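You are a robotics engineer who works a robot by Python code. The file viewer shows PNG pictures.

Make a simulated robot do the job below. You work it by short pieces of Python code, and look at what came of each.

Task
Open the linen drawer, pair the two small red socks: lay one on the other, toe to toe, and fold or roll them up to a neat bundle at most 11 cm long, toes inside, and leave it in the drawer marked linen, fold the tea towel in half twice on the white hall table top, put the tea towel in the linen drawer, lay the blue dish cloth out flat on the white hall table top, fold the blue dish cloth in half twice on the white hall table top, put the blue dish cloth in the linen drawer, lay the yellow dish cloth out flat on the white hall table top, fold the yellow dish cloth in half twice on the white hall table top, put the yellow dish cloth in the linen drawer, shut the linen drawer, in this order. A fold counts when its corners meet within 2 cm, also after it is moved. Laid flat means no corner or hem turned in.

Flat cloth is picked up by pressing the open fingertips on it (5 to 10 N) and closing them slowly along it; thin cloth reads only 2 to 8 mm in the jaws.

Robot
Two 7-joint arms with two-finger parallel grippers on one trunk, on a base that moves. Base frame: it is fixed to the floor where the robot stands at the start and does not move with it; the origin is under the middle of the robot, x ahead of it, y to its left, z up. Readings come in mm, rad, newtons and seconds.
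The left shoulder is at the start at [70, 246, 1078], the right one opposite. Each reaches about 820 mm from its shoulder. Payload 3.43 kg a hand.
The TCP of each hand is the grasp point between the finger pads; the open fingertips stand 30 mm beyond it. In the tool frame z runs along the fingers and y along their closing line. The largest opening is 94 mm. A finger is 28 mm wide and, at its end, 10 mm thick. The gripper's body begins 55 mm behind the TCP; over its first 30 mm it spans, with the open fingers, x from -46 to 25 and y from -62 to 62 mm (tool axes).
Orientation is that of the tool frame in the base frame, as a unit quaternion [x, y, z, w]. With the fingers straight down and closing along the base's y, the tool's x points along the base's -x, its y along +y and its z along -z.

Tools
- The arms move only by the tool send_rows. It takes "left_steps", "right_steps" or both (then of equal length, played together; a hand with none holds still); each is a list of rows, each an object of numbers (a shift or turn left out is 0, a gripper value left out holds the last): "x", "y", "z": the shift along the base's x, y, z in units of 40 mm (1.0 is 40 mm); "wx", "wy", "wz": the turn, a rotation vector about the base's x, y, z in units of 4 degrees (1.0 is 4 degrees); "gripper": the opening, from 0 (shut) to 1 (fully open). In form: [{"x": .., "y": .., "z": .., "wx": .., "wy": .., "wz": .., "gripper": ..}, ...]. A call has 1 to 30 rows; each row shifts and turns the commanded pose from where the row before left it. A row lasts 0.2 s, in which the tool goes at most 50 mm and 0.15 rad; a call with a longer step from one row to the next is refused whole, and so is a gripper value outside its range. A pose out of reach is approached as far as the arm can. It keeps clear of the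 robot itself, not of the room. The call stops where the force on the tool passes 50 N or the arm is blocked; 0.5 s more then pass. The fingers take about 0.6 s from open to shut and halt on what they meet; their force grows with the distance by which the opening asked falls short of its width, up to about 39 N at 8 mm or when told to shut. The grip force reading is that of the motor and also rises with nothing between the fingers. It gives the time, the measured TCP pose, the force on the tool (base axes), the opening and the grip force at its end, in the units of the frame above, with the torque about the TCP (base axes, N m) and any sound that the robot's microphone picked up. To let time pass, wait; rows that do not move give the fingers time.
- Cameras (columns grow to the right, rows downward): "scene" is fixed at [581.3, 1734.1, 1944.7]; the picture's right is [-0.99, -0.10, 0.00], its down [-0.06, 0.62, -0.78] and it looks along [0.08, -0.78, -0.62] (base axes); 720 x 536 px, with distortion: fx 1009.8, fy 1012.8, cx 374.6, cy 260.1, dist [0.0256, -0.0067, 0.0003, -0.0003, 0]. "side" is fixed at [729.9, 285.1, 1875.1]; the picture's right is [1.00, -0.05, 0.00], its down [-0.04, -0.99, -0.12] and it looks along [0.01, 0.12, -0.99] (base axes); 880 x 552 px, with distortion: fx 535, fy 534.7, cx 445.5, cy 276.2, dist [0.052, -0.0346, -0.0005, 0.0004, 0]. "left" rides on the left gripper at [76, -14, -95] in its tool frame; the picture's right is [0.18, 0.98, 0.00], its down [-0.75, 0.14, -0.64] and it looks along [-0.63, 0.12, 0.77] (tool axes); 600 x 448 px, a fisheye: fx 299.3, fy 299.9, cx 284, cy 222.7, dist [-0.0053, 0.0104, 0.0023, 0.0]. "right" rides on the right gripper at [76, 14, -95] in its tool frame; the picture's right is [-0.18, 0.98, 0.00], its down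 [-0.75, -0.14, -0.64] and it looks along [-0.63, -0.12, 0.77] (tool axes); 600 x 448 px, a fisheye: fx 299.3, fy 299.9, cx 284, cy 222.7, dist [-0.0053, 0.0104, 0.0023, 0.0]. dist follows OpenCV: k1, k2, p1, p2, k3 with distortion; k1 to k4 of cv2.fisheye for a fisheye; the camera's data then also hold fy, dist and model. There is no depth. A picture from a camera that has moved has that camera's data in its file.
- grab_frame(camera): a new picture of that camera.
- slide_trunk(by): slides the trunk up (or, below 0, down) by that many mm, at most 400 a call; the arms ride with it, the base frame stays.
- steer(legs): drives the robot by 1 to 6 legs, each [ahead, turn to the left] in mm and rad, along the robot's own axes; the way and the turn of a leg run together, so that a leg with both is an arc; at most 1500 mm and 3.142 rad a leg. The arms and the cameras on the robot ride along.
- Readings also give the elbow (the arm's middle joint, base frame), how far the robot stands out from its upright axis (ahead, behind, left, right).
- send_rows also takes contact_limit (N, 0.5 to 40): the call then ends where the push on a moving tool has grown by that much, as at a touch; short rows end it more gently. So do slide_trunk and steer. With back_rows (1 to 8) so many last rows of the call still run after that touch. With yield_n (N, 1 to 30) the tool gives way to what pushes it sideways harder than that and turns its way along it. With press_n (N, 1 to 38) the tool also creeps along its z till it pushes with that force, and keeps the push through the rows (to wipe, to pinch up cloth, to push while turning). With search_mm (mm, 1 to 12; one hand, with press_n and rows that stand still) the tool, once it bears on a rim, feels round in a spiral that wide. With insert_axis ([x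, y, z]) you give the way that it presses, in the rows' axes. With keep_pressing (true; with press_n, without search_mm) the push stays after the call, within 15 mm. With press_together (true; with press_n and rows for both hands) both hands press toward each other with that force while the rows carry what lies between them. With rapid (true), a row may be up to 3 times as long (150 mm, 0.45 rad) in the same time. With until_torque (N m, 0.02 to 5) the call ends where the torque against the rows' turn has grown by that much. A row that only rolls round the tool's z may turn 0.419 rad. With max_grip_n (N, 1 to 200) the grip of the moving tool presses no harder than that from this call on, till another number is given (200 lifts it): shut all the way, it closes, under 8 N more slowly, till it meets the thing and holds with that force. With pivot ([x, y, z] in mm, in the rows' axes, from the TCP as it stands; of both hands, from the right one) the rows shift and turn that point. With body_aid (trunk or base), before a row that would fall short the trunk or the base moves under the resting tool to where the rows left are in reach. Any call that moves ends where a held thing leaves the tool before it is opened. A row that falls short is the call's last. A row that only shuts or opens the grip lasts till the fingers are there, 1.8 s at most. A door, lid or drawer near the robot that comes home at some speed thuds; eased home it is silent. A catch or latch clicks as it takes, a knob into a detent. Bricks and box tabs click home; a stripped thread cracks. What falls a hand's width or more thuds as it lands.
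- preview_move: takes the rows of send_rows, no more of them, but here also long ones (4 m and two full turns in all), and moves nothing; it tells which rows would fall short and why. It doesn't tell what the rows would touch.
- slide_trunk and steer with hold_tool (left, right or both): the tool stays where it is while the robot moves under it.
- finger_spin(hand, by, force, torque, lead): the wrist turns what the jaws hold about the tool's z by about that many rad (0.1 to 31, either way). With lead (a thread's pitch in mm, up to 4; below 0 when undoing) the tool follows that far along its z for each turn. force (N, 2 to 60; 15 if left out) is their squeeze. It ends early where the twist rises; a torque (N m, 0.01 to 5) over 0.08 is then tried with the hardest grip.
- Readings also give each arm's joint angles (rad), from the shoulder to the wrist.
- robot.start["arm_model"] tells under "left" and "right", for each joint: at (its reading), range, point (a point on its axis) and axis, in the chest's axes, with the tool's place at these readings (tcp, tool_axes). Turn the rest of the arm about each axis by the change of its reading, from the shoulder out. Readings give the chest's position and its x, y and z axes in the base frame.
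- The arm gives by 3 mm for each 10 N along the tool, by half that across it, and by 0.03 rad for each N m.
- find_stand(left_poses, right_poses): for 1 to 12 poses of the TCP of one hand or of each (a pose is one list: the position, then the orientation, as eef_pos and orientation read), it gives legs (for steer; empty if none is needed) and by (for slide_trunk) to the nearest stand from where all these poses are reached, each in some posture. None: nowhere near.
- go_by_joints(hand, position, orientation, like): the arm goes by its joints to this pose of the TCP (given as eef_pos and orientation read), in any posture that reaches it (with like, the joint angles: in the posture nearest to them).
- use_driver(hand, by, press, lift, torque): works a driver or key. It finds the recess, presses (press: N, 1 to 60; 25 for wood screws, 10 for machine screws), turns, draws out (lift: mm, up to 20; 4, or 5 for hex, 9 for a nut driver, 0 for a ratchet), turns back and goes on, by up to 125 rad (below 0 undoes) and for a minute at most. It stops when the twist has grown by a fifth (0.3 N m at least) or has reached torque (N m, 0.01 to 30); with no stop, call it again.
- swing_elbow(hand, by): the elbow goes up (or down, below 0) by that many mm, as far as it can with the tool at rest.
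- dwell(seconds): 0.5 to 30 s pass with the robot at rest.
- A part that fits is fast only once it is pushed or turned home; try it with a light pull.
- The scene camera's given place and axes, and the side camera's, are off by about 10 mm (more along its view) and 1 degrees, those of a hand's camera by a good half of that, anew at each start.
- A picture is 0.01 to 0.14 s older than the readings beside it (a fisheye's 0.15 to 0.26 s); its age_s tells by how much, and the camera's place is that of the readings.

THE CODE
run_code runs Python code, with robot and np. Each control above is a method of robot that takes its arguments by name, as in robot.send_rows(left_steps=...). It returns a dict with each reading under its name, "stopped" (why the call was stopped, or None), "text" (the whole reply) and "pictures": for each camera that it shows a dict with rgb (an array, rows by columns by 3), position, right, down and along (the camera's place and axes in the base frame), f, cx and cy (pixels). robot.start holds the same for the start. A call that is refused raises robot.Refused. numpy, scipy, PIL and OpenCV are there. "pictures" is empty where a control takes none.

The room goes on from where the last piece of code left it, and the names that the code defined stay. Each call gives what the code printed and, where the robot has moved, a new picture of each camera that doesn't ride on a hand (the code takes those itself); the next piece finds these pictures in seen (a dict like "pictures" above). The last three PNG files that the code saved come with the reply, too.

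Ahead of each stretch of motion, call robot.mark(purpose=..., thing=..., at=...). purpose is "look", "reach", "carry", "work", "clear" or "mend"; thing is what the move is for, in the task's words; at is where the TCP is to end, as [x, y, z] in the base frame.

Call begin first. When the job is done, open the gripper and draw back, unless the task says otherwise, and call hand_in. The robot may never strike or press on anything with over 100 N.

Request:
begin()

```text
The code runs in /workdir/runs/start0.
time: 0.0
left_eef_pos: [415.0, 414.9, 1190.8]
left_orientation: [0.001, 1.0, 0.0, -0.001]
left_wrist_force: [0.0, 0.0, 0.0]
left_torque: [0.0, 0.0, 0.0]
left_grip_width: 94.0
left_grasp_force: 0.0
left_joint angles: [2.836, -0.293, -0.857, 1.545, 1.061, -1.962, -0.161]
left_elbow: [174.0, 184.0, 1342.0]
right_eef_pos: [504.1, 35.5, 1148.9]
right_orientation: [0.001, 1.0, 0.0, -0.001]
right_wrist_force: [0.0, 0.0, 0.0]
right_torque: [0.0, 0.0, 0.0]
right_grip_width: 94.0
right_grasp_force: 0.0
right_joint angles: [2.173, 0.012, 1.464, 0.972, 1.285, 2.307, -2.985]
right_elbow: [311.0, -220.0, 1239.0]
trunk travel left (down, up): [-658.0, 182.0]
robot x, y, heading: [0.1, 2.5, -0.001]
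stands out: [560.0, 270.0, 480.0, 310.0]
chest position: [0.2, 0.1, 1077.7]
chest axes: [[1.0, 0.0, -0.0002], [0.0, 1.0, 0.0], [0.0002, 0.0, 1.0]]
at 0 s; pictures: scene, side
```

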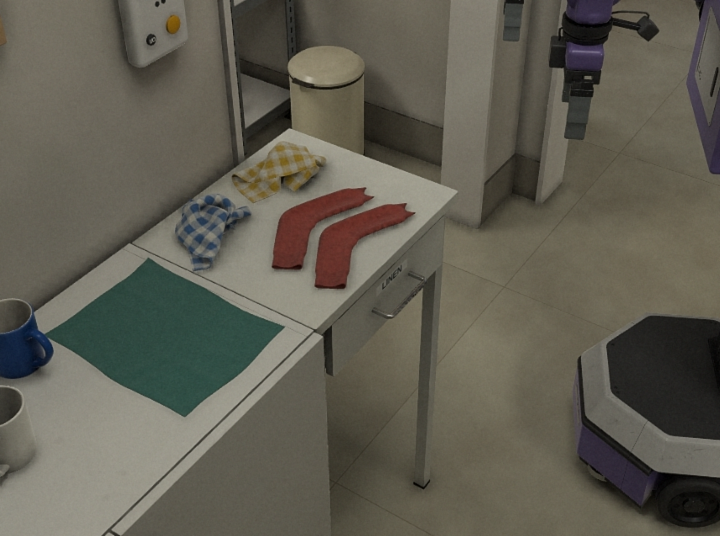

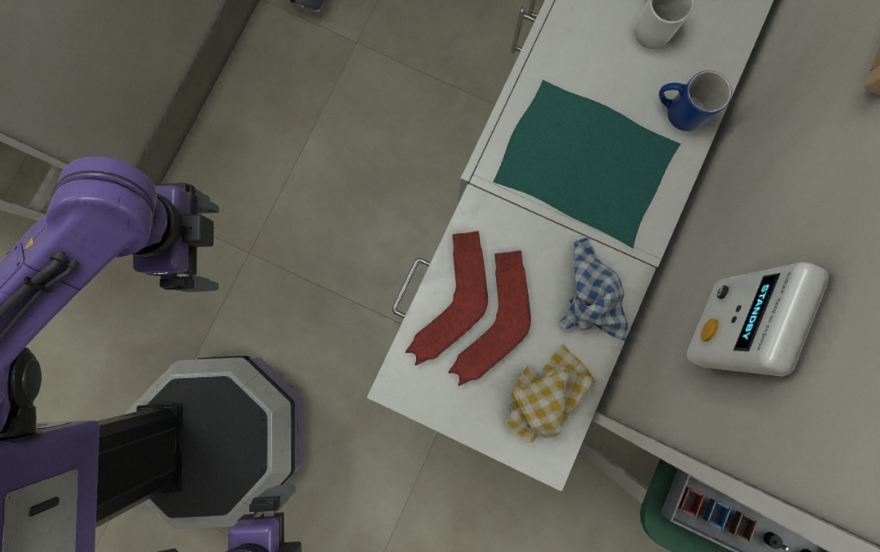

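```python
import numpy as np, cv2, json
from PIL import Image
print(robot.start.keys())
for k,v in robot.start['pictures'].items():
    print(k,{a:(b if a!='rgb' else b.shape) for a,b in v.items()})
print(robot.start['arm_model'])
def save(img,name,box=None,s=1):
    if box is not None:
        img=img[box[1]:box[3],box[0]:box[2]]
    if s!=1: img=cv2.resize(img,None,fx=s,fy=s,interpolation=cv2.INTER_CUBIC)
    Image.fromarray(img).save(name)
P0=robot.start['pictures']
save(P0['side']['rgb'],'a.png',(340,40,740,520),2.5)
save(P0['scene']['rgb'],'b.png',(0,100,480,440),2.5)
l=robot.grab_frame(camera='left');r=robot.grab_frame(camera='right')
print(l.keys(), l['pictures'].keys())
save(np.hstack([l['pictures']['left']['rgb'],r['pictures']['right']['rgb']]),'c.png')
print({a:(b if a!='rgb' else b.shape) for a,b in l['pictures']['left'].items()})
```

```text
dict_keys(['stopped', 'text', 'time', 'left_eef_pos', 'left_orientation', 'left_wrist_force', 'left_torque', 'left_grip_width', 'left_grasp_force', 'left_joint angles', 'left_elbow', 'right_eef_pos', 'right_orientation', 'right_wrist_force', 'right_torque', 'right_grip_width', 'right_grasp_force', 'right_joint angles', 'right_elbow', 'trunk travel left (down, up)', 'robot x, y, heading', 'stands out', 'chest position', 'chest axes', 'pictures', 'arm_model'])
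scene {'position': array([ 581.3, 1734.1, 1944.7]), 'right': array([-0.995 , -0.0996,  0.    ]), 'down': array([-0.0618,  0.6179, -0.7838]), 'along': array([ 0.0781, -0.7799, -0.621 ]), 'f': 1009.8, 'cx': 374.6, 'cy': 260.1, 'fy': 1012.8, 'dist': array([ 0.0256, -0.0067,  0.0003, -0.0003,  0.    ]), 'model': 'radial', 'age_s': 0.11, 'rgb': (536, 720, 3)}
right {'position': array([ 427.8,   49.4, 1244.1]), 'right': array([ 0.1854,  0.9827, -0.0011]), 'down': array([ 0.7546, -0.1417,  0.6408]), 'along': array([ 0.6295, -0.1197, -0.7677]), 'f': 299.3, 'cx': 284.0, 'cy': 222.7, 'fy': 299.9, 'dist': array([-0.0053,  0.0104,  0.0023,  0.    ]), 'model': 'fisheye', 'age_s': 0.207, 'rgb': (448, 600, 3)}
left {'position': array([ 338.8,  400.4, 1285.3]), 'right': array([-1.818e-01,  9.833e-01, -4.000e-04]), 'down': array([0.755 , 0.1398, 0.6407]), 'along': array([ 0.6301,  0.1162, -0.7678]), 'f': 299.3, 'cx': 284.0, 'cy': 222.7, 'fy': 299.9, 'dist': array([-0.0053,  0.0104,  0.0023,  0.    ]), 'model': 'fisheye', 'age_s': 0.186, 'rgb': (448, 600, 3)}
side {'position': array([ 729.9,  285.1, 1875.1]), 'right': array([ 0.999 , -0.0451,  0.    ]), 'down': array([-0.0448, -0.9918, -0.12  ]), 'along': array([ 0.0054,  0.1199, -0.9928]), 'f': 535.0, 'cx': 445.5, 'cy': 276.2, 'fy': 534.7, 'dist': array([ 0.052 , -0.0346, -0.0005,  0.0004,  0.    ]), 'model': 'radial', 'age_s': 0.104, 'rgb': (552, 880, 3)}
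{'left': {'at': [2.83546, -0.29252, -0.85783, 1.54479, 1.06116, -1.96158, -0.15987], 'range': [[-1.15192, 2.96706], [-0.40143, 2.56563], [-2.56563, 2.56563], [0.03491, 2.51327], [-2.86234, 2.86234], [-2.86234, 2.86234], [-3.00197, 3.00197]], 'point': [[69.8, 177.0, 0.1], [69.8, 246.2, 0.1], [94.8, 221.2, 79.4], [173.7, 184.2, 264.8], [256.3, 251.8, 295.6], [414.8, 414.7, 303.4], [414.7, 414.7, 248.4]], 'axis': [[0.0, -1.0, 0.0], [-0.9536, 0.0, 0.3012], [-0.2884, 0.2884, -0.913], [-0.6644, 0.6263, 0.4077], [-0.6967, -0.7165, -0.0347], [0.1366, -0.8551, 0.5001], [0.001, 0.0001, 1.0]], 'slides': [False, False, False, False, False, False, False], 'tcp': [414.6, 414.7, 113.4], 'tool_axes': [[-1.0, 0.0021, 0.001], [0.0021, 1.0, -0.0001], [-0.001, -0.0001, -1.0]]}, 'right': {'at': [2.17293, 0.01152, 1.46503, 0.9718, 1.28491, 2.30802, -2.98504], 'range': [[-1.15192, 2.96706], [-0.40143, 2.56563], [-2.56563, 2.56563], [0.03491, 2.51327], [-2.86234, 2.86234], [-2.86234, 2.86234], [-3.00197, 3.00197]], 'point': [[69.8, -177.1, 0.1], [69.8, -246.3, 0.1], [141.4, -247.3, 49.3], [310.4, -220.2, 161.7], [385.3, -149.9, 204.0], [503.9, 35.4, 261.5], [503.8, 35.4, 206.5]], 'axis': [[0.0, -1.0, 0.0], [0.5666, 0.0, -0.824], [0.8239, -0.0115, 0.5666], [-0.5624, 0.1056, 0.8201], [0.5217, 0.8148, 0.2529], [-0.1346, 0.8553, -0.5003], [-0.0013, -0.0003, -1.0]], 'slides': [False, False, False, False, False, False, False], 'tcp': [503.7, 35.4, 71.5], 'tool_axes': [[-1.0, 0.0013, 0.0013], [0.0013, 1.0, -0.0003], [-0.0013, -0.0003, -1.0]]}}
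dict_keys(['stopped', 'text', 'taken', 'pictures']) dict_keys(['left'])
{'position': array([ 338.8,  400.4, 1285.3]), 'right': array([-1.818e-01,  9.833e-01, -4.000e-04]), 'down': array([0.755 , 0.1398, 0.6407]), 'along': array([ 0.6301,  0.1162, -0.7678]), 'f': 299.3, 'cx': 284.0, 'cy': 222.7, 'fy': 299.9, 'dist': array([-0.0053,  0.0104,  0.0023,  0.    ]), 'model': 'fisheye', 'age_s': 0.186, 'rgb': (448, 600, 3)}
at 0 s; pictures: a.png, b.png, c.png
```

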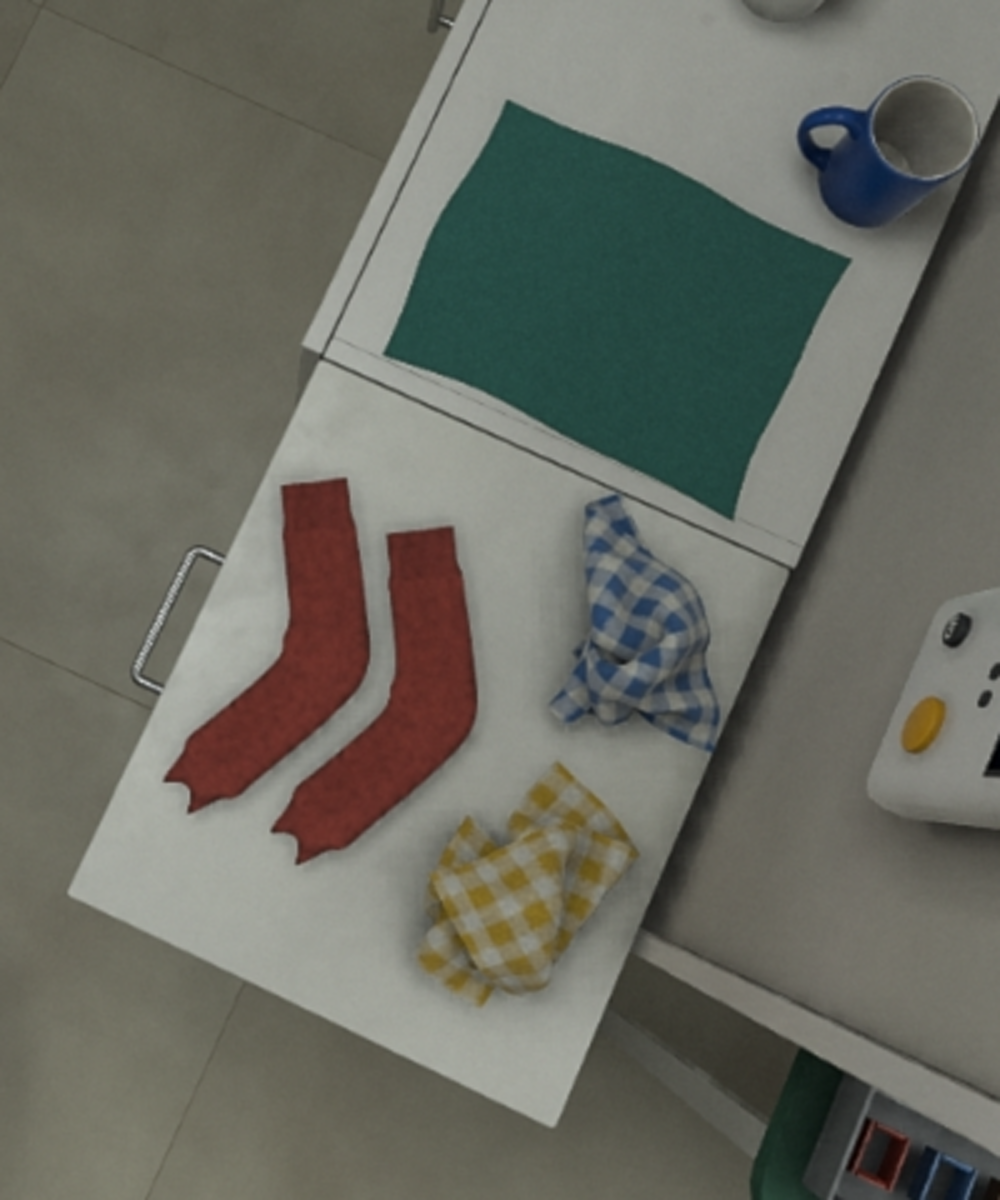

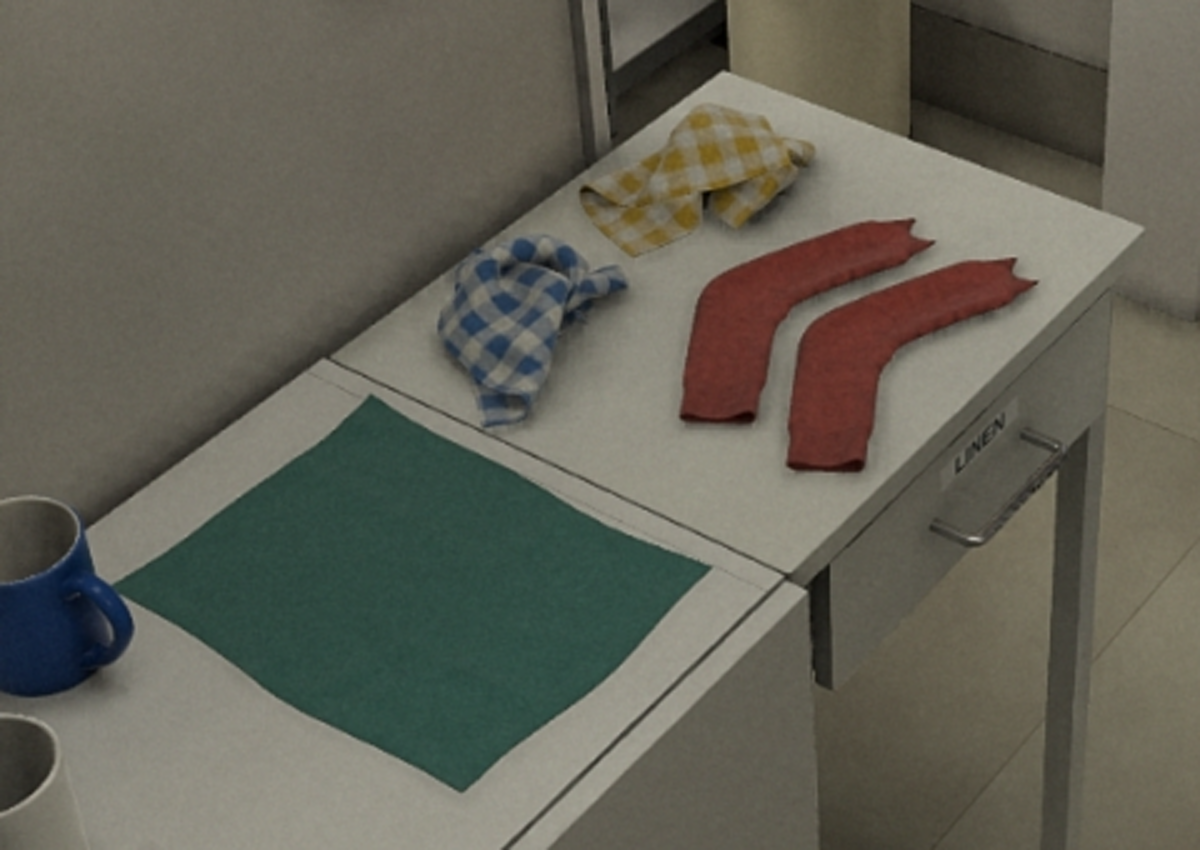

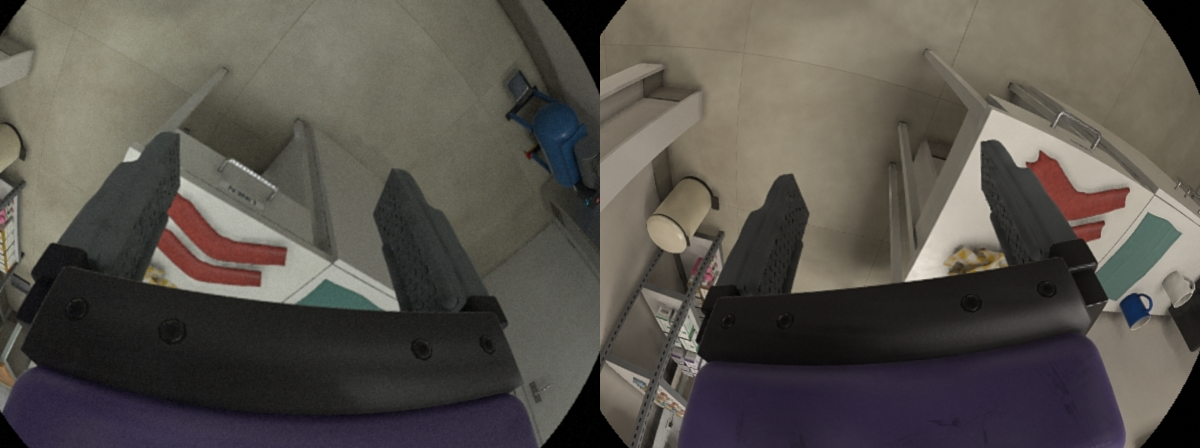

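```python
def ray(cam,uv):
    uv=np.array(uv,float).reshape(-1,1,2)
    K=np.array([[cam['f'],0,cam['cx']],[0,cam['fy'],cam['cy']],[0,0,1]])
    if cam['model']=='fisheye':
        n=cv2.fisheye.undistortPoints(uv,K,np.array(cam['dist'],float).reshape(4,1)).reshape(-1,2)
    else:
        n=cv2.undistortPoints(uv,K,np.array(cam['dist'],float)).reshape(-1,2)
    d=n[:,:1]*cam['right']+n[:,1:]*cam['down']+cam['along']
    d/=np.linalg.norm(d,axis=1,keepdims=True)
    return d if len(d)>1 else d[0]
def proj(cam,P):
    P=np.array(P,float).reshape(-1,3)-cam['position']
    Q=np.stack([P@cam['right'],P@cam['down'],P@cam['along']],1)
    K=np.array([[cam['f'],0,cam['cx']],[0,cam['fy'],cam['cy']],[0,0,1]])
    if cam['model']=='fisheye':
        r=np.hypot(Q[:,0],Q[:,1]); th=np.arctan2(r,Q[:,2]); k=cam['dist']
        thd=th*(1+k[0]*th**2+k[1]*th**4+k[2]*th**6+k[3]*th**8)
        s=thd/np.maximum(r,1e-9)
        uv=np.stack([cam['f']*Q[:,0]*s+cam['cx'],cam['fy']*Q[:,1]*s+cam['cy']],1)
    else:
        uv=cv2.projectPoints(Q,np.zeros(3),np.zeros(3),K,np.array(cam['dist'],float))[0].reshape(-1,2)
    return uv if len(uv)>1 else uv[0]
def onz(cam,uv,z):
    d=ray(cam,uv); d2=d.reshape(-1,3)
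    p=cam['position']+d2*((z-cam['position'][2])/d2[:,2:3])
    return p if d.ndim>1 else p[0]
def tri(*obs):
    A=np.zeros((3,3));b=np.zeros(3)
    for cam,uv in obs:
        d=ray(cam,uv);M=np.eye(3)-np.outer(d,d);A+=M;b+=M@cam['position']
    p=np.linalg.solve(A,b)
    res=[np.linalg.norm(np.cross(p-c['position'],ray(c,uv))) for c,uv in obs]
    return p.round(1),np.round(res,1)
np.set_printoptions(suppress=True,precision=1,linewidth=150)
S=P0['side'];C=P0['scene']
sa=lambda u,v:(340+(u+.5)/2.5-.5,40+(v+.5)/2.5-.5)
sb=lambda u,v:((u+.5)/2.5-.5,100+(v+.5)/2.5-.5)
pts={'tFR':((68,893),(1144,229)),'tBR':((555,1128),(724,71)),'tBL':((789,570),(331,359)),'tFL':((322,359),(787,577)),
'g1':((385,354),(712,567)),'g2':((507,100),(462,792)),'g3':((852,260),(113,584)),'g4':((734,519),(371,395)),
's1c':((282,486),(864,468)),'s1d':((346,479),(787,466)),'s1t':((164,779),(1037,283)),'s2t':((271,831),(935,241)),
'hL':((197,549),(975,543)),'hR':((136,680),(1060,450))}
for k,(a,b) in pts.items(): print(k,*tri((S,sa(*a)),(C,sb(*b))))
```

```text
tFR [583.4 191.6 889.4] [0.6 0.6]
tBR [921.9  18.4 899.5] [2.1 2.1]
tBL [1128.6  403.3  887.3] [4.7 4.7]
tFL [789.1 582.1 880.3] [1.8 1.8]
g1 [836.5 582.4 884.7] [1.5 1.5]
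g2 [943.8 780.8 882.3] [3.3 3.3]
g3 [1196.7  638.2  886.9] [4.6 4.6]
g4 [1089.7  442.8  890.3] [3.9 3.9]
s1c [753.2 483.1 889.3] [1.3 1.3]
s1d [802.4 486.3 889.5] [2.3 2.3]
s1t [656.2 269.7 891.5] [0.2 0.2]
s2t [732.8 229.1 894.5] [0.8 0.8]
hL [683.3 451.6 802.8] [0.6 0.6]
hR [631.1 347.8 803.7] [1.3 1.3]
at 0 s; pictures: none, as the robot has not moved
```

```python
def gam(img,g=0.7): return (255*(img/255.)**g).astype(np.uint8)
save(gam(S['rgb']),'a.png',(0,130,340,552),3)
save(gam(C['rgb']),'b.png',(420,0,720,536),2.2)
l0=l['pictures']['left'];r0=r['pictures']['right']
save(np.vstack([gam(l0['rgb'])[40:330,90:420],gam(r0['rgb'])[40:330,270:600]]),'c.png',None,3)
print(onz(S,[(140,175),(255,0),(165,180)],0))
```

```text
[[-331.1  923.3   -0. ]
 [  81.1 1573.6    0. ]
 [-243.3  901.6    0. ]]
at 0 s; pictures: a.png, b.png, c.png
```

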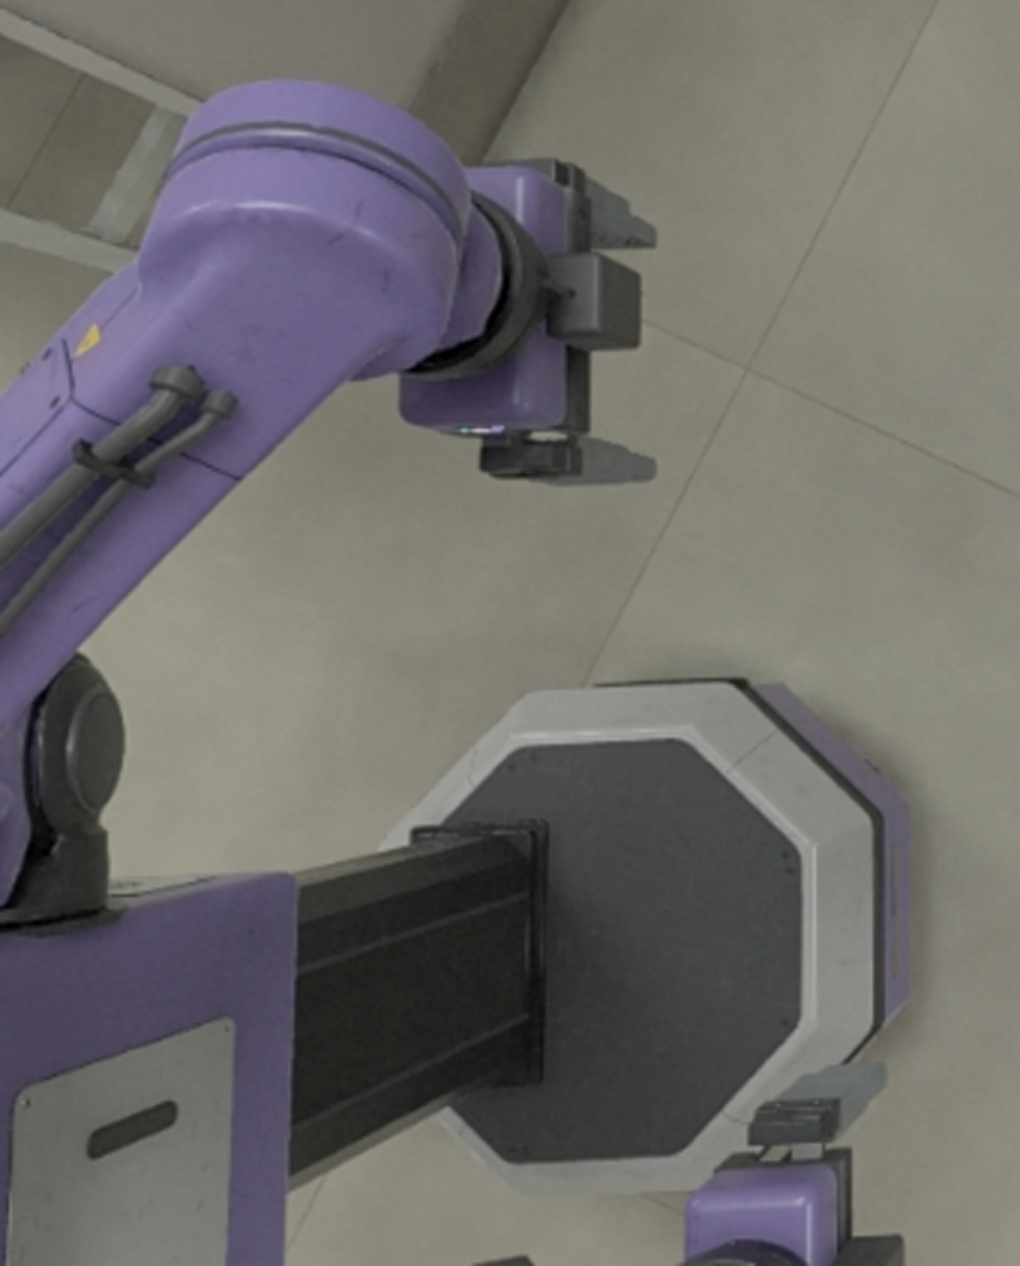

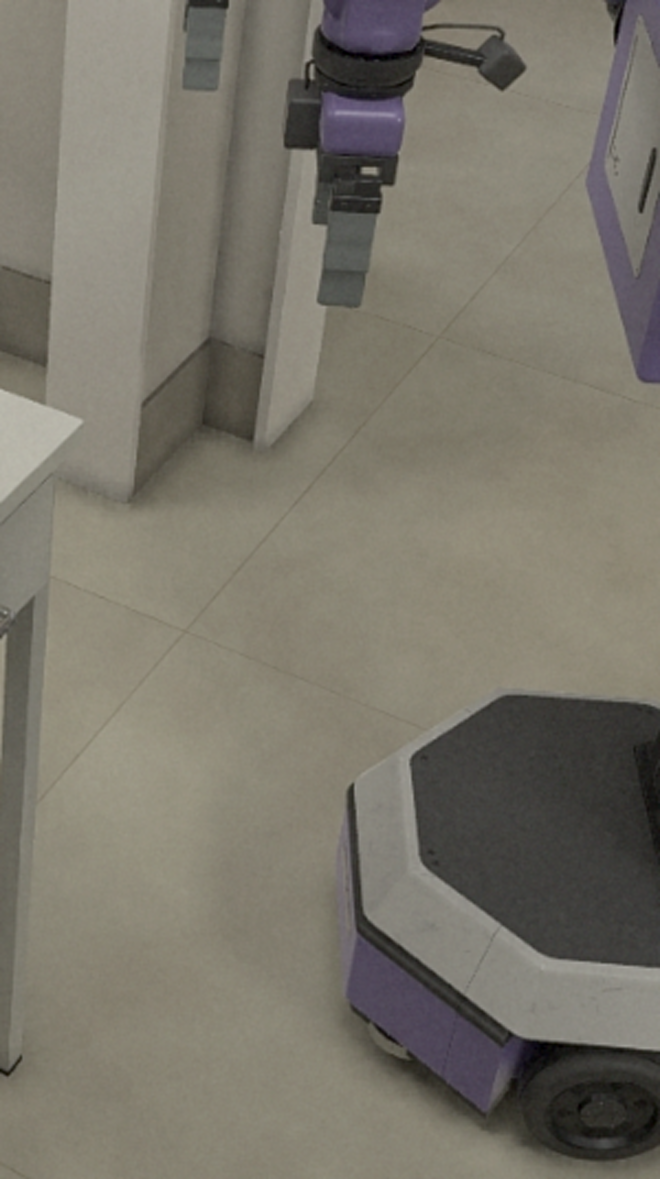

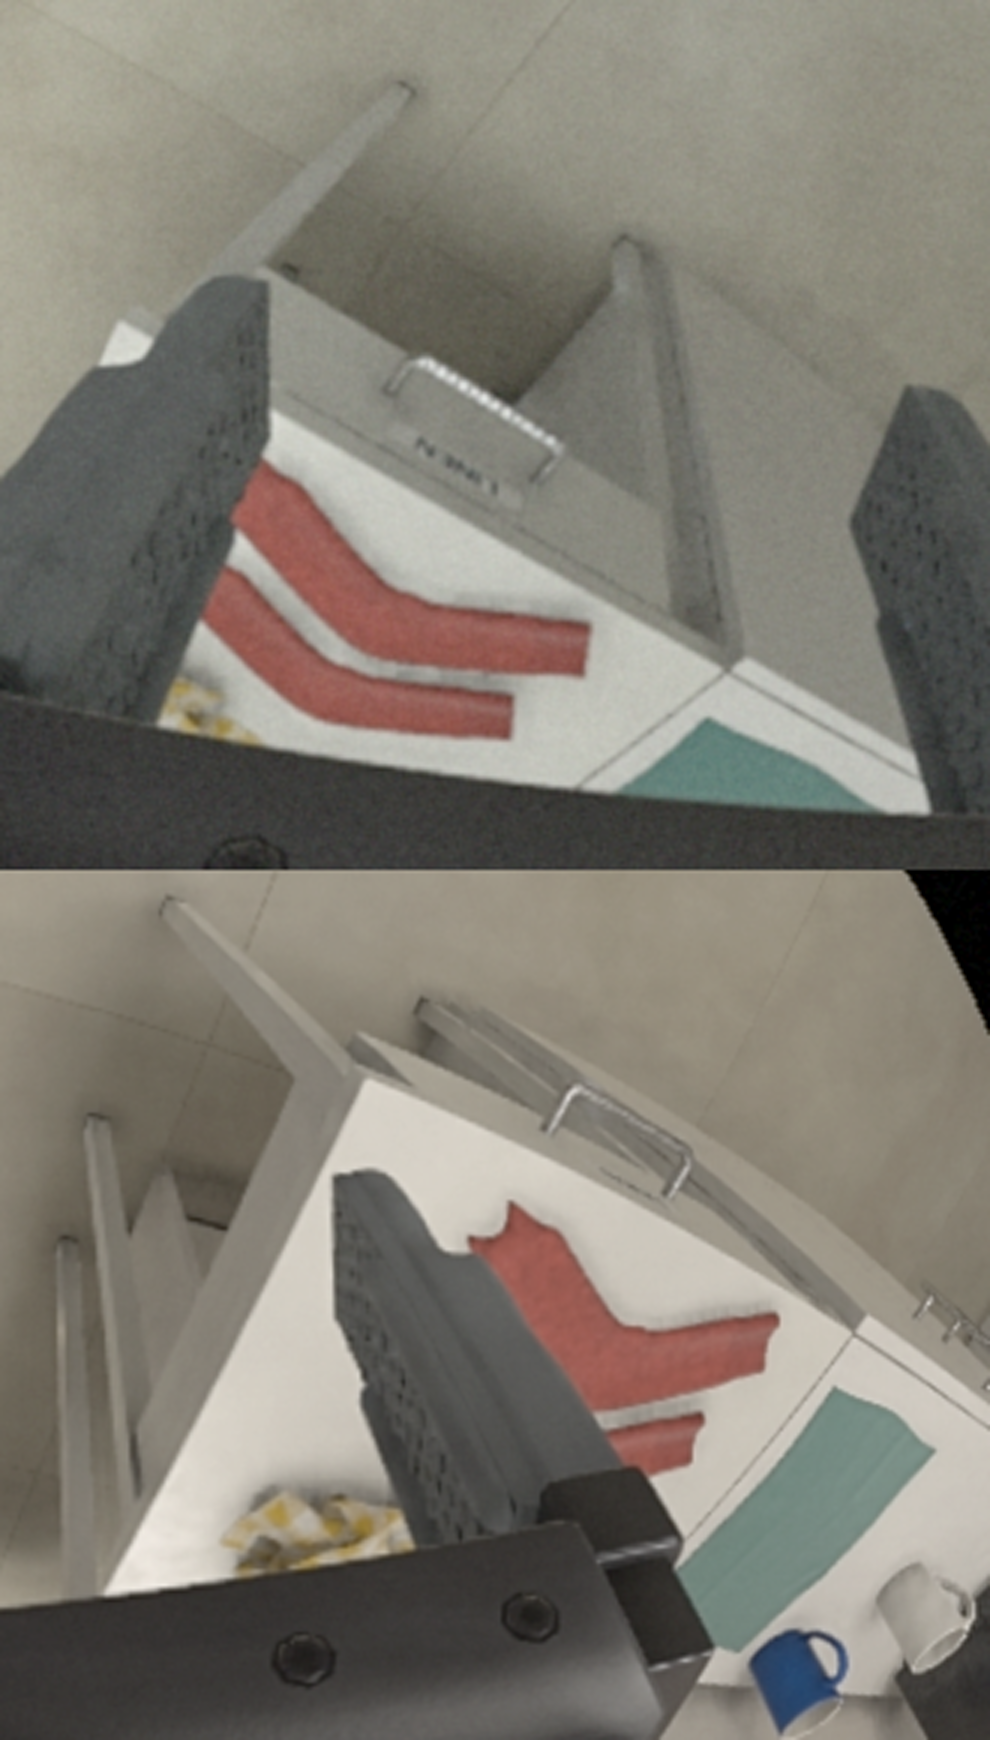

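```python
from scipy.optimize import least_squares
from scipy.spatial.transform import Rotation as Rot
lc=lambda u,v:(90+(u+.5)/3-.5,40+(v+.5)/3-.5)
rc=lambda u,v:(270+(u+.5)/3-.5,40+(v-870+.5)/3-.5)
s3=lambda u,v:((u+.5)/3-.5,130+(v+.5)/3-.5)
c2=lambda u,v:(420+(u+.5)/2.2-.5,(v+.5)/2.2-.5)
OBS=[] # (point name, camname, cam dict, uv, sigma)
for k,(a,b) in pts.items():
    sg=1.5 if k[0] in 'hs' else 0.6
    OBS+= [(k,'side',S,sa(*a),sg),(k,'scene',C,sb(*b),sg)]
for k,a in {'tFR':(119,321),'tFL':(727,671),'g1':(709,717),'s1c':(590,623),'s1d':(585,677),'hR':(420,358),'hL':(562,445)}.items(): OBS.append((k,'left',l0,lc(*a),1.2 if k[0] in 'hs' else 0.6))
for k,a in {'tFR':(364,1078),'tFL':(855,1334),'g1':(835,1386),'g2':(935,1449),'s1c':(778,1314),'s1t':(511,1200),'hR':(575,1087),'hL':(690,1152)}.items(): OBS.append((k,'right',r0,rc(*a),1.2 if k[0] in 'hs' else 0.6))
OBS+=[('floor1','side',S,s3(749,369),.6),('floor2','scene',C,c2(186,631),.6),('floor2','side',S,(436,433),1.5)]
KNOWN=[('side',S,s3(655,233),[415,466.9,1160.8],1.2),('side',S,s3(655,468),[415,362.9,1160.8],1.2),('side',S,s3(886,1075),[504.1,87.5,1118.9],1.5),
 ('scene',C,c2(340,305),[415,471,1160.8],1.5),('scene',C,c2(200,88),[504.1,91.5,1118.9],1.5)]
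OBS=[o for o in OBS if o[0]!='floor1']
def adj(cam,p,name):
    c=dict(cam); M=np.stack([cam['right'],cam['down'],cam['along']],1)
    U,_,Vt=np.linalg.svd(M); M=U@Vt
    c['position']=cam['position']+M@p[:3]
    M2=M@Rot.from_rotvec(p[3:]).as_matrix()
    c['right'],c['down'],c['along']=M2.T
    return c
CN=['side','scene','left','right']
ZT_KNOWN=None
def bundle(verbose=True):
    global CAL,PT,ZT
    names=sorted({o[0] for o in OBS})
    X0=[tri(*[(o[2],o[3]) for o in OBS if o[0]==n])[0] for n in names]
    def f(x,show=False):
        cp={n:x[6*i:6*i+6] for i,n in enumerate(CN)}; zt=x[24]; X=dict(zip(names,x[25:].reshape(-1,3)))
        r=[]
        for n,cn,cam,uv,sg in OBS:
            e=proj(adj(cam,cp[cn],cn),X[n])-uv; r+=list(e/sg)
            if show and np.abs(e).max()>1.5: print(n,cn,e)
        for cn,cam,uv,P,sg in KNOWN:
            e=proj(adj(cam,cp[cn],cn),P)-uv; r+=list(e/sg)
            if show: print('known',cn,e)
        for n in CN:
            k=1 if n in('side','scene') else .55
            r+=list(cp[n][:3]/(np.array([6,6,12])*k))+list(cp[n][3:]/(0.012*k))
        for n in names:
            if n[0]=='t': r.append((X[n][2]-zt)/.3)
            if n[0]=='g': r.append((X[n][2]-zt-1.5)/2)
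            if n.startswith('floor'): r.append(X[n][2]/1)
        if ZT_KNOWN: r.append((zt-ZT_KNOWN)/.5)
        return np.array(r)
    x0=np.r_[np.zeros(24),885,np.ravel(X0)]
    s=least_squares(f,x0,x_scale=np.r_[np.tile([5,5,5,.01,.01,.01],4),np.ones(1+3*len(names))*5],loss='soft_l1')
    f(s.x,verbose)
    CAL={n:s.x[6*i:6*i+6] for i,n in enumerate(CN)};ZT=s.x[24];PT=dict(zip(names,s.x[25:].reshape(-1,3)))
    print('cost',s.cost,'ZT',ZT)
    for n in CN: print(n,CAL[n][:3],np.degrees(CAL[n][3:]).round(2).tolist())
bundle()
for k,v in PT.items(): print(k,v)
S1=adj(S,CAL['side'],'side');C1=adj(C,CAL['scene'],'scene')
print('chest corner',tri((S1,s3(293,876)),(C1,c2(640,380))))
print('base front',tri((S1,s3(875,815)),(C1,c2(360,918))))
for z in (200,300,350): print('column',onz(S1,s3(545,825),z))
```

```text
tFR side [ 2.  -0.1]
hR side [ 1.  -2.3]
floor2 side [-70.3 163.7]
known side [-1.9  3. ]
known side [-2.   0.4]
known side [-1.6 -1.4]
known scene [-6.4  0.8]
known scene [-5.4  1. ]
cost 181.86565220439803 ZT 848.0853027544836
side [-4.3 -1.8 -6.3] [-0.82, -0.4, -0.12]
scene [17.1  1.5 -1.1] [-0.76, -0.11, -0.56]
left [-1.  -3.9  6.5] [0.58, -0.29, 0.19]
right [-3.5 -4.3 -5.7] [0.05, -0.01, 0.16]
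floor2 [ 414.4 -560.8    0.1]
g1 [825.5 579.8 850.3]
g2 [934.3 782.  850. ]
g3 [1194.8  637.2  850.5]
g4 [1087.8  436.3  850.7]
hL [667.9 443.3 763.6]
hR [615.3 340.2 766.4]
s1c [741.3 476.8 855.1]
s1d [791.8 481.1 854.9]
s1t [642.4 255.2 851.4]
s2t [721.7 213.1 852.1]
tBL [1127.9  396.   848. ]
tBR [920.6 -10.8 848.1]
tFL [777.1 580.  848.1]
tFR [568.7 173.1 848.1]
chest corner (array([113.9, 161.4, 920.2]), array([4.5, 4.5]))
base front (array([235.5,  98.9, 186.7]), array([6.8, 6.8]))
column [-101.9  105.1  200. ]
column [-52.7 115.9 300. ]
column [-28.1 121.3 350. ]
at 0 s; pictures: none, as the robot has not moved
```

```python
OBS=[o for o in OBS if o[0]!='floor2']
bundle()
for k,v in PT.items(): print(k,v)
S1=adj(S,CAL['side'],'side');C1=adj(C,CAL['scene'],'scene')
print('chest corner',tri((S1,s3(293,876)),(C1,c2(640,380))))
print('base front',tri((S1,s3(875,815)),(C1,c2(360,918))))
im=gam(C['rgb']).copy()
for P in ([415,471,1160.8],[429,471,1160.8],[401,471,1160.8],[504.1,91.5,1118.9],[339,400,1285]):
    u=proj(C1,P);cv2.circle(im,(int(round(u[0])),int(round(u[1]))),1,(255,255,0),-1)
save(im,'a.png',(480,0,680,180),5)
im=gam(S['rgb']).copy()
for P in ([415,466.9,1160.8],[415,362.9,1160.8],[429,466.9,1160.8],[429,362.9,1160.8],[504.1,87.5,1118.9],[518.1,87.5,1118.9]):
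    u=proj(S1,P);cv2.circle(im,(int(round(u[0])),int(round(u[1]))),1,(255,255,0),-1)
save(im,'b.png',(120,160,320,552),3.5)
```

```text
hR side [ 0.6 -2. ]
known side [-1.3  2.2]
known side [-1.8 -0.1]
known side [-1.8 -0.1]
known scene [-5.2  1.9]
known scene [-5.2  2.3]
cost 23.43060611375878 ZT 852.9200572456181
side [-8.7  6.1 -4.3] [-0.23, -0.19, -0.19]
scene [8.7 3.7 1.1] [-0.62, 0.16, -0.62]
left [-0.3 -2.8  4.8] [0.39, -0.14, 0.17]
right [-0.3 -3.1 -7.1] [0.05, 0.1, 0.25]
g1 [825.  582.  854.9]
g2 [933.5 784.3 854.9]
g3 [1192.4  639.8  855.3]
g4 [1085.7  439.   855.1]
hL [667.7 445.8 768.7]
hR [615.3 342.9 771.4]
s1c [741.  479.  859.5]
s1d [791.4 483.4 859.3]
s1t [642.2 258.2 856. ]
s2t [721.1 216.6 857.3]
tBL [1125.4  398.9  852.9]
tBR [918.3  -5.1 852.9]
tFL [776.7 582.3 852.9]
tFR [568.6 176.6 852.9]
chest corner (array([116.9, 164. , 923.7]), array([1.9, 1.9]))
base front (array([239.8, 109.7, 202.4]), array([2.1, 2.1]))
at 0 s; pictures: a.png, b.png
```

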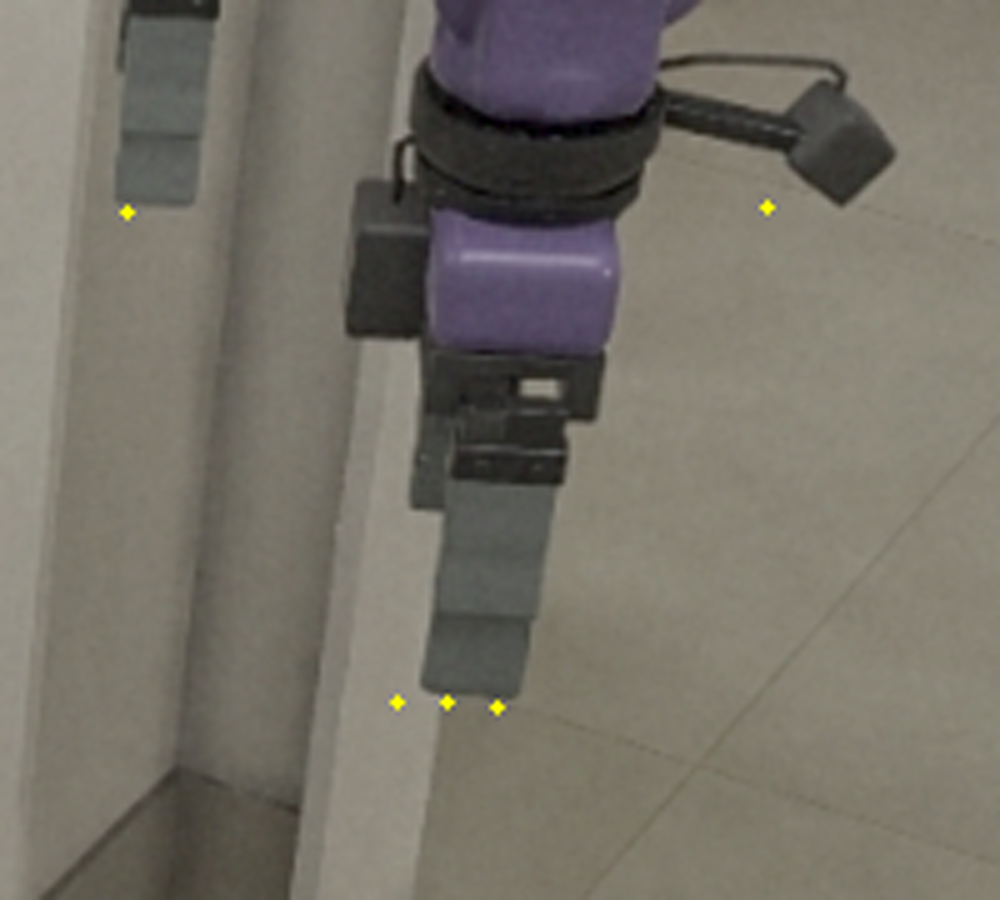

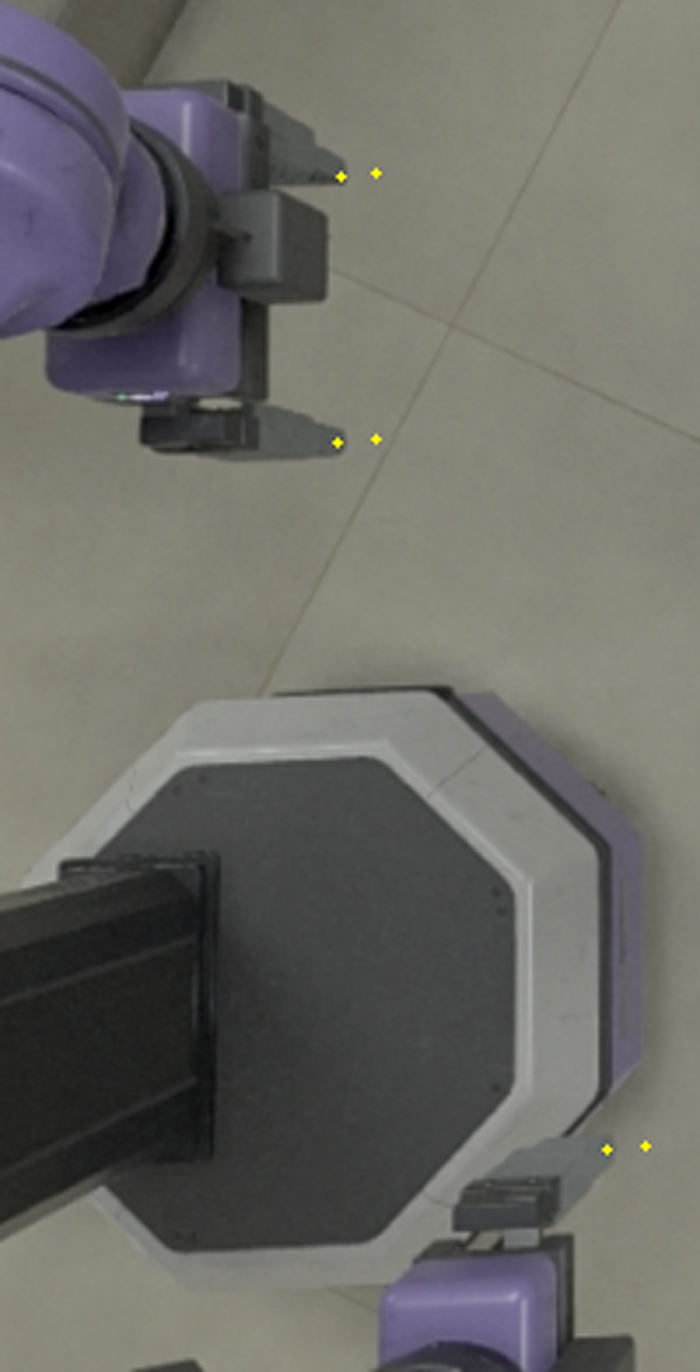

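```python
def Rq(q): return Rot.from_quat(q).as_matrix()
out=[]
for h,cam in (('left',l0),('right',r0)):
    R=Rq(robot.start[h+'_orientation']);p=np.array(robot.start[h+'_eef_pos'])
    im=cv2.resize(gam(cam['rgb'],.6)[110:260,130:450],None,fx=4,fy=4,interpolation=cv2.INTER_CUBIC)
    for t in ([14,47,30],[-14,47,30],[14,-47,30],[-14,-47,30],[14,57,30],[14,-57,30]):
        u=(proj(cam,p+R@np.array(t))-[130,110]+.5)*4-.5
        cv2.circle(im,(int(u[0]),int(u[1])),2,(255,255,0),-1)
    out.append(im)
save(np.vstack(out),'a.png')
```

```text
at 0 s; pictures: a.png
```

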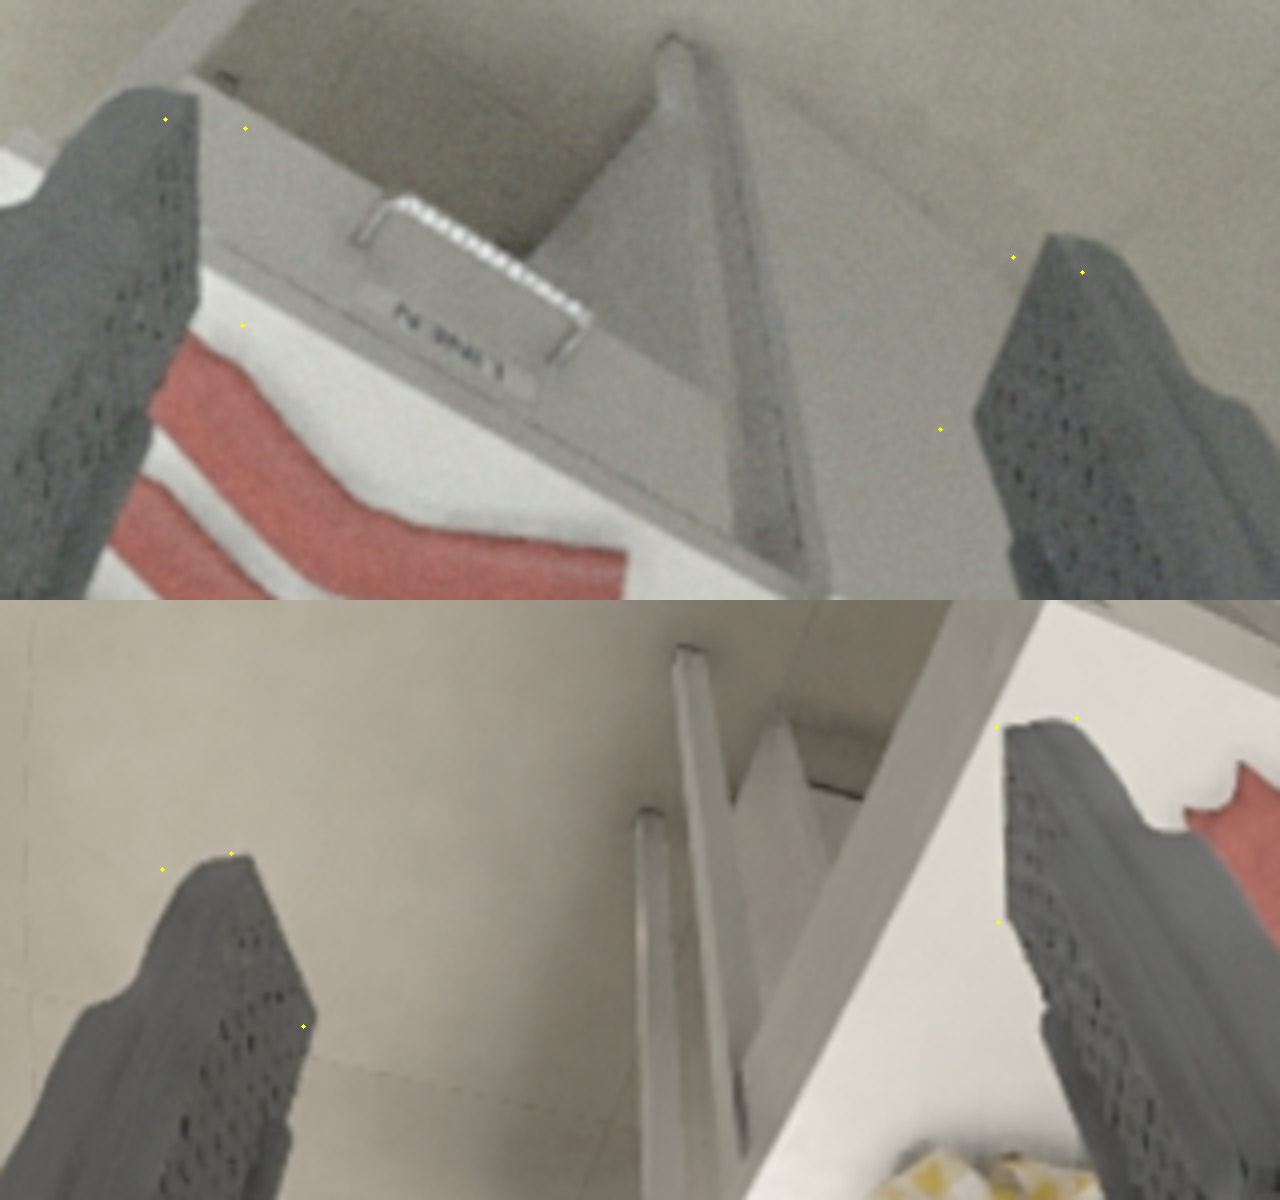

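```python
fc=lambda u,v:(130+(u+.5)/4-.5,110+(v+.5)/4-.5)
def tp(h,t,st=robot.start): return np.array(st[h+'_eef_pos'])+Rq(st[h+'_orientation'])@np.array(t,float)
KNOWN=[('side',S,s3(655,235),[428,465.9,1160.8],1.0),('side',S,s3(655,467),[428,363.9,1160.8],1.0),('side',S,s3(886,1075),[517.1,86.5,1118.9],1.0),
 ('scene',C,(480+(471+.5)/5-.5,(695+.5)/5-.5),[415,469,1160.8],1.0),('scene',C,(480+(155+.5)/5-.5,(204+.5)/5-.5),[504.1,89.5,1118.9],1.0)]
for uv,t in (((198,95),[14,-47,30]),((201,300),[-14,-47,30]),((1050,233),[14,47,30]),((973,416),[-14,47,30])): KNOWN.append(('left',l0,fc(*uv),tp('left',t),1.0))
for uv,t in (((251,854-600),[14,-47,30]),((317,1017-600),[-14,-47,30]),((1003,727-600),[14,47,30]),((1007,917-600),[-14,47,30])): KNOWN.append(('right',r0,fc(*uv),tp('right',t),1.0))
bundle()
for k,v in PT.items(): print(k,v)
def mkframe():
    global O,U,V,YAW
    a=(PT['tBR']-PT['tFR'])+(PT['tBL']-PT['tFL']); b=(PT['tFL']-PT['tFR'])+(PT['tBL']-PT['tBR'])
    YAW=(np.arctan2(a[1],a[0])+np.arctan2(-b[0],b[1]))/2
    U=np.array([np.cos(YAW),np.sin(YAW),0]);V=np.array([-np.sin(YAW),np.cos(YAW),0])
    O=(PT['tFR']+PT['tFL'])/2;O[2]=ZT
mkframe()
def T(p):
    p=np.array(p,float)-O; return np.stack([p@U,p@V,p[...,2]],-1)
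def B(u,v=None,h=None):
    if v is None: u,v,h=u
    return O+u*U+v*V+np.array([0,0,h])
print(O,np.degrees(YAW))
for k,v in PT.items(): print(k,T(v))
print('robot',T([0,0,0]), 'wall',T(onz(adj(S,CAL['side'],''),[(255,0),(165,180)],0)))
```

```text
hR side [ 0.3 -2.1]
known side [-0.2  1.3]
known side [-0.5 -1.2]
known side [-0.   0.2]
known scene [0.2 0.1]
known scene [-0.3  0.3]
known left [ 0.5 -1. ]
known left [0.4 2.4]
known left [ 0.  -0.8]
known left [-1.   1.6]
known right [-0.6 -0.6]
known right [0.7 1.1]
known right [ 0.1 -0.4]
known right [-0.4  0.1]
cost 18.147051113273115 ZT 846.9324009522709
side [-0.9  3.6 -2.6] [-0.47, 0.0, -0.19]
scene [ 4.5  1.3 -7.5] [-0.79, -0.01, -0.59]
left [ 2.   1.6 14.7] [0.43, -0.66, 0.19]
right [-1.3  0.1 -2.3] [-0.26, -0.16, 0.18]
g1 [836.  580.9 849. ]
g2 [945.3 784.1 848.6]
g3 [1206.4  639.3  849.4]
g4 [1098.7  437.6  849.5]
hL [678.1 444.4 762. ]
hR [625.4 341.1 764.6]
s1c [751.4 477.8 853.9]
s1d [802.1 482.  853.5]
s1t [652.1 256.  850. ]
s2t [731.8 214.3 851.7]
tBL [1138.9  397.3  846.9]
tBR [930.6  -9.  846.9]
tFL [787.4 581.1 846.9]
tFR [577.8 174.1 846.9]
[682.6 377.6 846.9] -27.358308556629066
g1 [ 42.8 251.    2. ]
g2 [ 46.5 481.8   1.7]
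g3 [345.  473.2   2.5]
g4 [342.1 244.5   2.6]
hL [-34.6  57.3 -84.9]
hR [-34.  -58.7 -82.3]
s1c [ 15.1 120.6   7. ]
s1d [ 58.2 147.7   6.6]
s1t [  28.8 -122.     3.1]
s2t [ 118.7 -122.4    4.8]
tBL [396.2 227.1  -0. ]
tBR [ 397.9 -229.4    0. ]
tFL [ -0.4 228.9  -0. ]
tFR [   0.4 -228.9    0. ]
robot [-432.7 -649.  -846.9] wall [[-1073.5   760.8  -846.9]
 [-1053.7    18.6  -846.9]]
at 0 s; pictures: none, as the robot has not moved
```

```python
AM=robot.start['arm_model']
def fk(h,q):
    m=AM[h];R=np.eye(3);t=np.zeros(3);P=[]
    for a,p,q0,qi in zip(m['axis'],m['point'],m['at'],q):
        a=np.array(a)/np.linalg.norm(a);p=np.array(p);P.append(R@p+t)
        Ri=Rot.from_rotvec(a*(qi-q0)).as_matrix()
        t=R@(p-Ri@p)+t;R=R@Ri
    return R@np.array(m['tcp'])+t,R@np.array(m['tool_axes']).T,np.array(P)
def ik(h,p,Rt,q0,w=0.02):
    lo,hi=np.array(AM[h]['range']).T
    def f(q):
        a,b,_=fk(h,q)
        return np.r_[(a-p)/10,Rot.from_matrix(b@Rt.T).as_rotvec()*20,w*(q-q0),w*((q-(lo+hi)/2)/(hi-lo)*2)**3]
    s=least_squares(f,np.clip(q0,lo+1e-3,hi-1e-3),bounds=(lo,hi))
    return s.x,np.linalg.norm(s.fun[:6])
R0=np.diag([-1.,1,-1])
def Rz(a): return Rot.from_euler('z',a,degrees=True).as_matrix()
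def Ry(a): return Rot.from_euler('y',a,degrees=True).as_matrix()
def Rx(a): return Rot.from_euler('x',a,degrees=True).as_matrix()
def ori_t(yaw=0,pu=0,pv=0):
    # table frame: yaw about z first, then fingers leaned towards +u by pu and towards +v by pv (degrees)
    w=np.radians([pv,-pu,0]); return Rot.from_rotvec(w).as_matrix()@Rz(yaw)@R0
def ori(yaw=0,pu=0,pv=0): return Rz(np.degrees(YAW))@ori_t(yaw,pu,pv)
np.set_printoptions(precision=2)
for h,sgn in (('left',1),('right',-1)):
    for q0 in ([1.8,.6,-.5*sgn,1.3,1,-2,0],[1.8,.6,-.5*sgn,1.3,-1,2,0],AM[h]['at']):
        for yaw in (0,-90*sgn,90*sgn):
            q,e=ik(h,np.array([450,110*sgn,877-1150]),ori_t(yaw),np.array(q0,float))
            print(h,yaw,q,round(e,2),fk(h,q)[2][3].round())
```

```text
left 0 [ 2.46 -0.33  0.21  1.9   0.39 -0.6   0.32] 0.0 [263. 148. 194.]
left -90 [ 2.36 -0.    0.39  1.9  -0.35 -0.65 -0.66] 0.0 [293. 234. 187.]
left 90 [ 2.48 -0.4   0.17  1.9   0.56 -0.62  1.77] 0.0 [256. 129. 190.]
left 0 [ 2.38 -0.06  0.36  1.9  -0.25 -0.62  0.81] 0.0 [288. 219. 190.]
left -90 [ 2.48 -0.4   0.16  1.91 -2.86  0.62  1.41] 0.25 [256. 129. 191.]
left 90 [ 1.64  0.67  1.25  1.9   1.09  1.54 -0.79] 0.0 [315. 403.   9.]
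left 0 [ 2.48 -0.4   0.17  1.9   0.56 -0.62  0.2 ] 0.0 [256. 129. 190.]
left -90 [ 2.44 -0.24  0.26  1.9   0.17 -0.59 -1.09] 0.0 [272. 171. 195.]
left 90 [ 2.48 -0.4   0.17  1.9   0.56 -0.62  1.77] 0.0 [256. 129. 190.]
right 0 [ 2.45 -0.29  0.23  1.9   0.29 -0.59  0.39] 0.0 [ 267. -158.  195.]
right 90 [ 2.14  0.36  0.68  1.9  -0.89 -0.98 -0.18] 0.0 [ 316. -331.  131.]
right -90 [ 2.48 -0.4   0.17  1.9   0.56 -0.62  1.77] 0.0 [ 256. -129.  190.]
right 0 [ 2.37 -0.02  0.38  1.9  -0.32 -0.64  0.88] 0.0 [ 291. -229.  188.]
right 90 [0.77 0.54 2.22 1.9  0.02 2.44 1.67] 0.0 [ 264. -374. -175.]
right -90 [ 1.43  0.7   1.48  1.9   0.88  1.73 -0.89] 0.0 [ 308. -410.  -35.]
right 0 [ 1.62  0.67  1.29  1.9   1.06  1.57 -2.37] 0.0 [ 314. -405.    3.]
right 90 [ 2.41 -0.03  0.38  2.14  1.57  0.28 -3.  ] 6.01 [ 283. -227.  197.]
right -90 [ 1.36  0.7   1.56  1.9   0.81  1.8  -0.92] 0.0 [ 305. -411.  -50.]
at 0 s; pictures: none, as the robot has not moved
```

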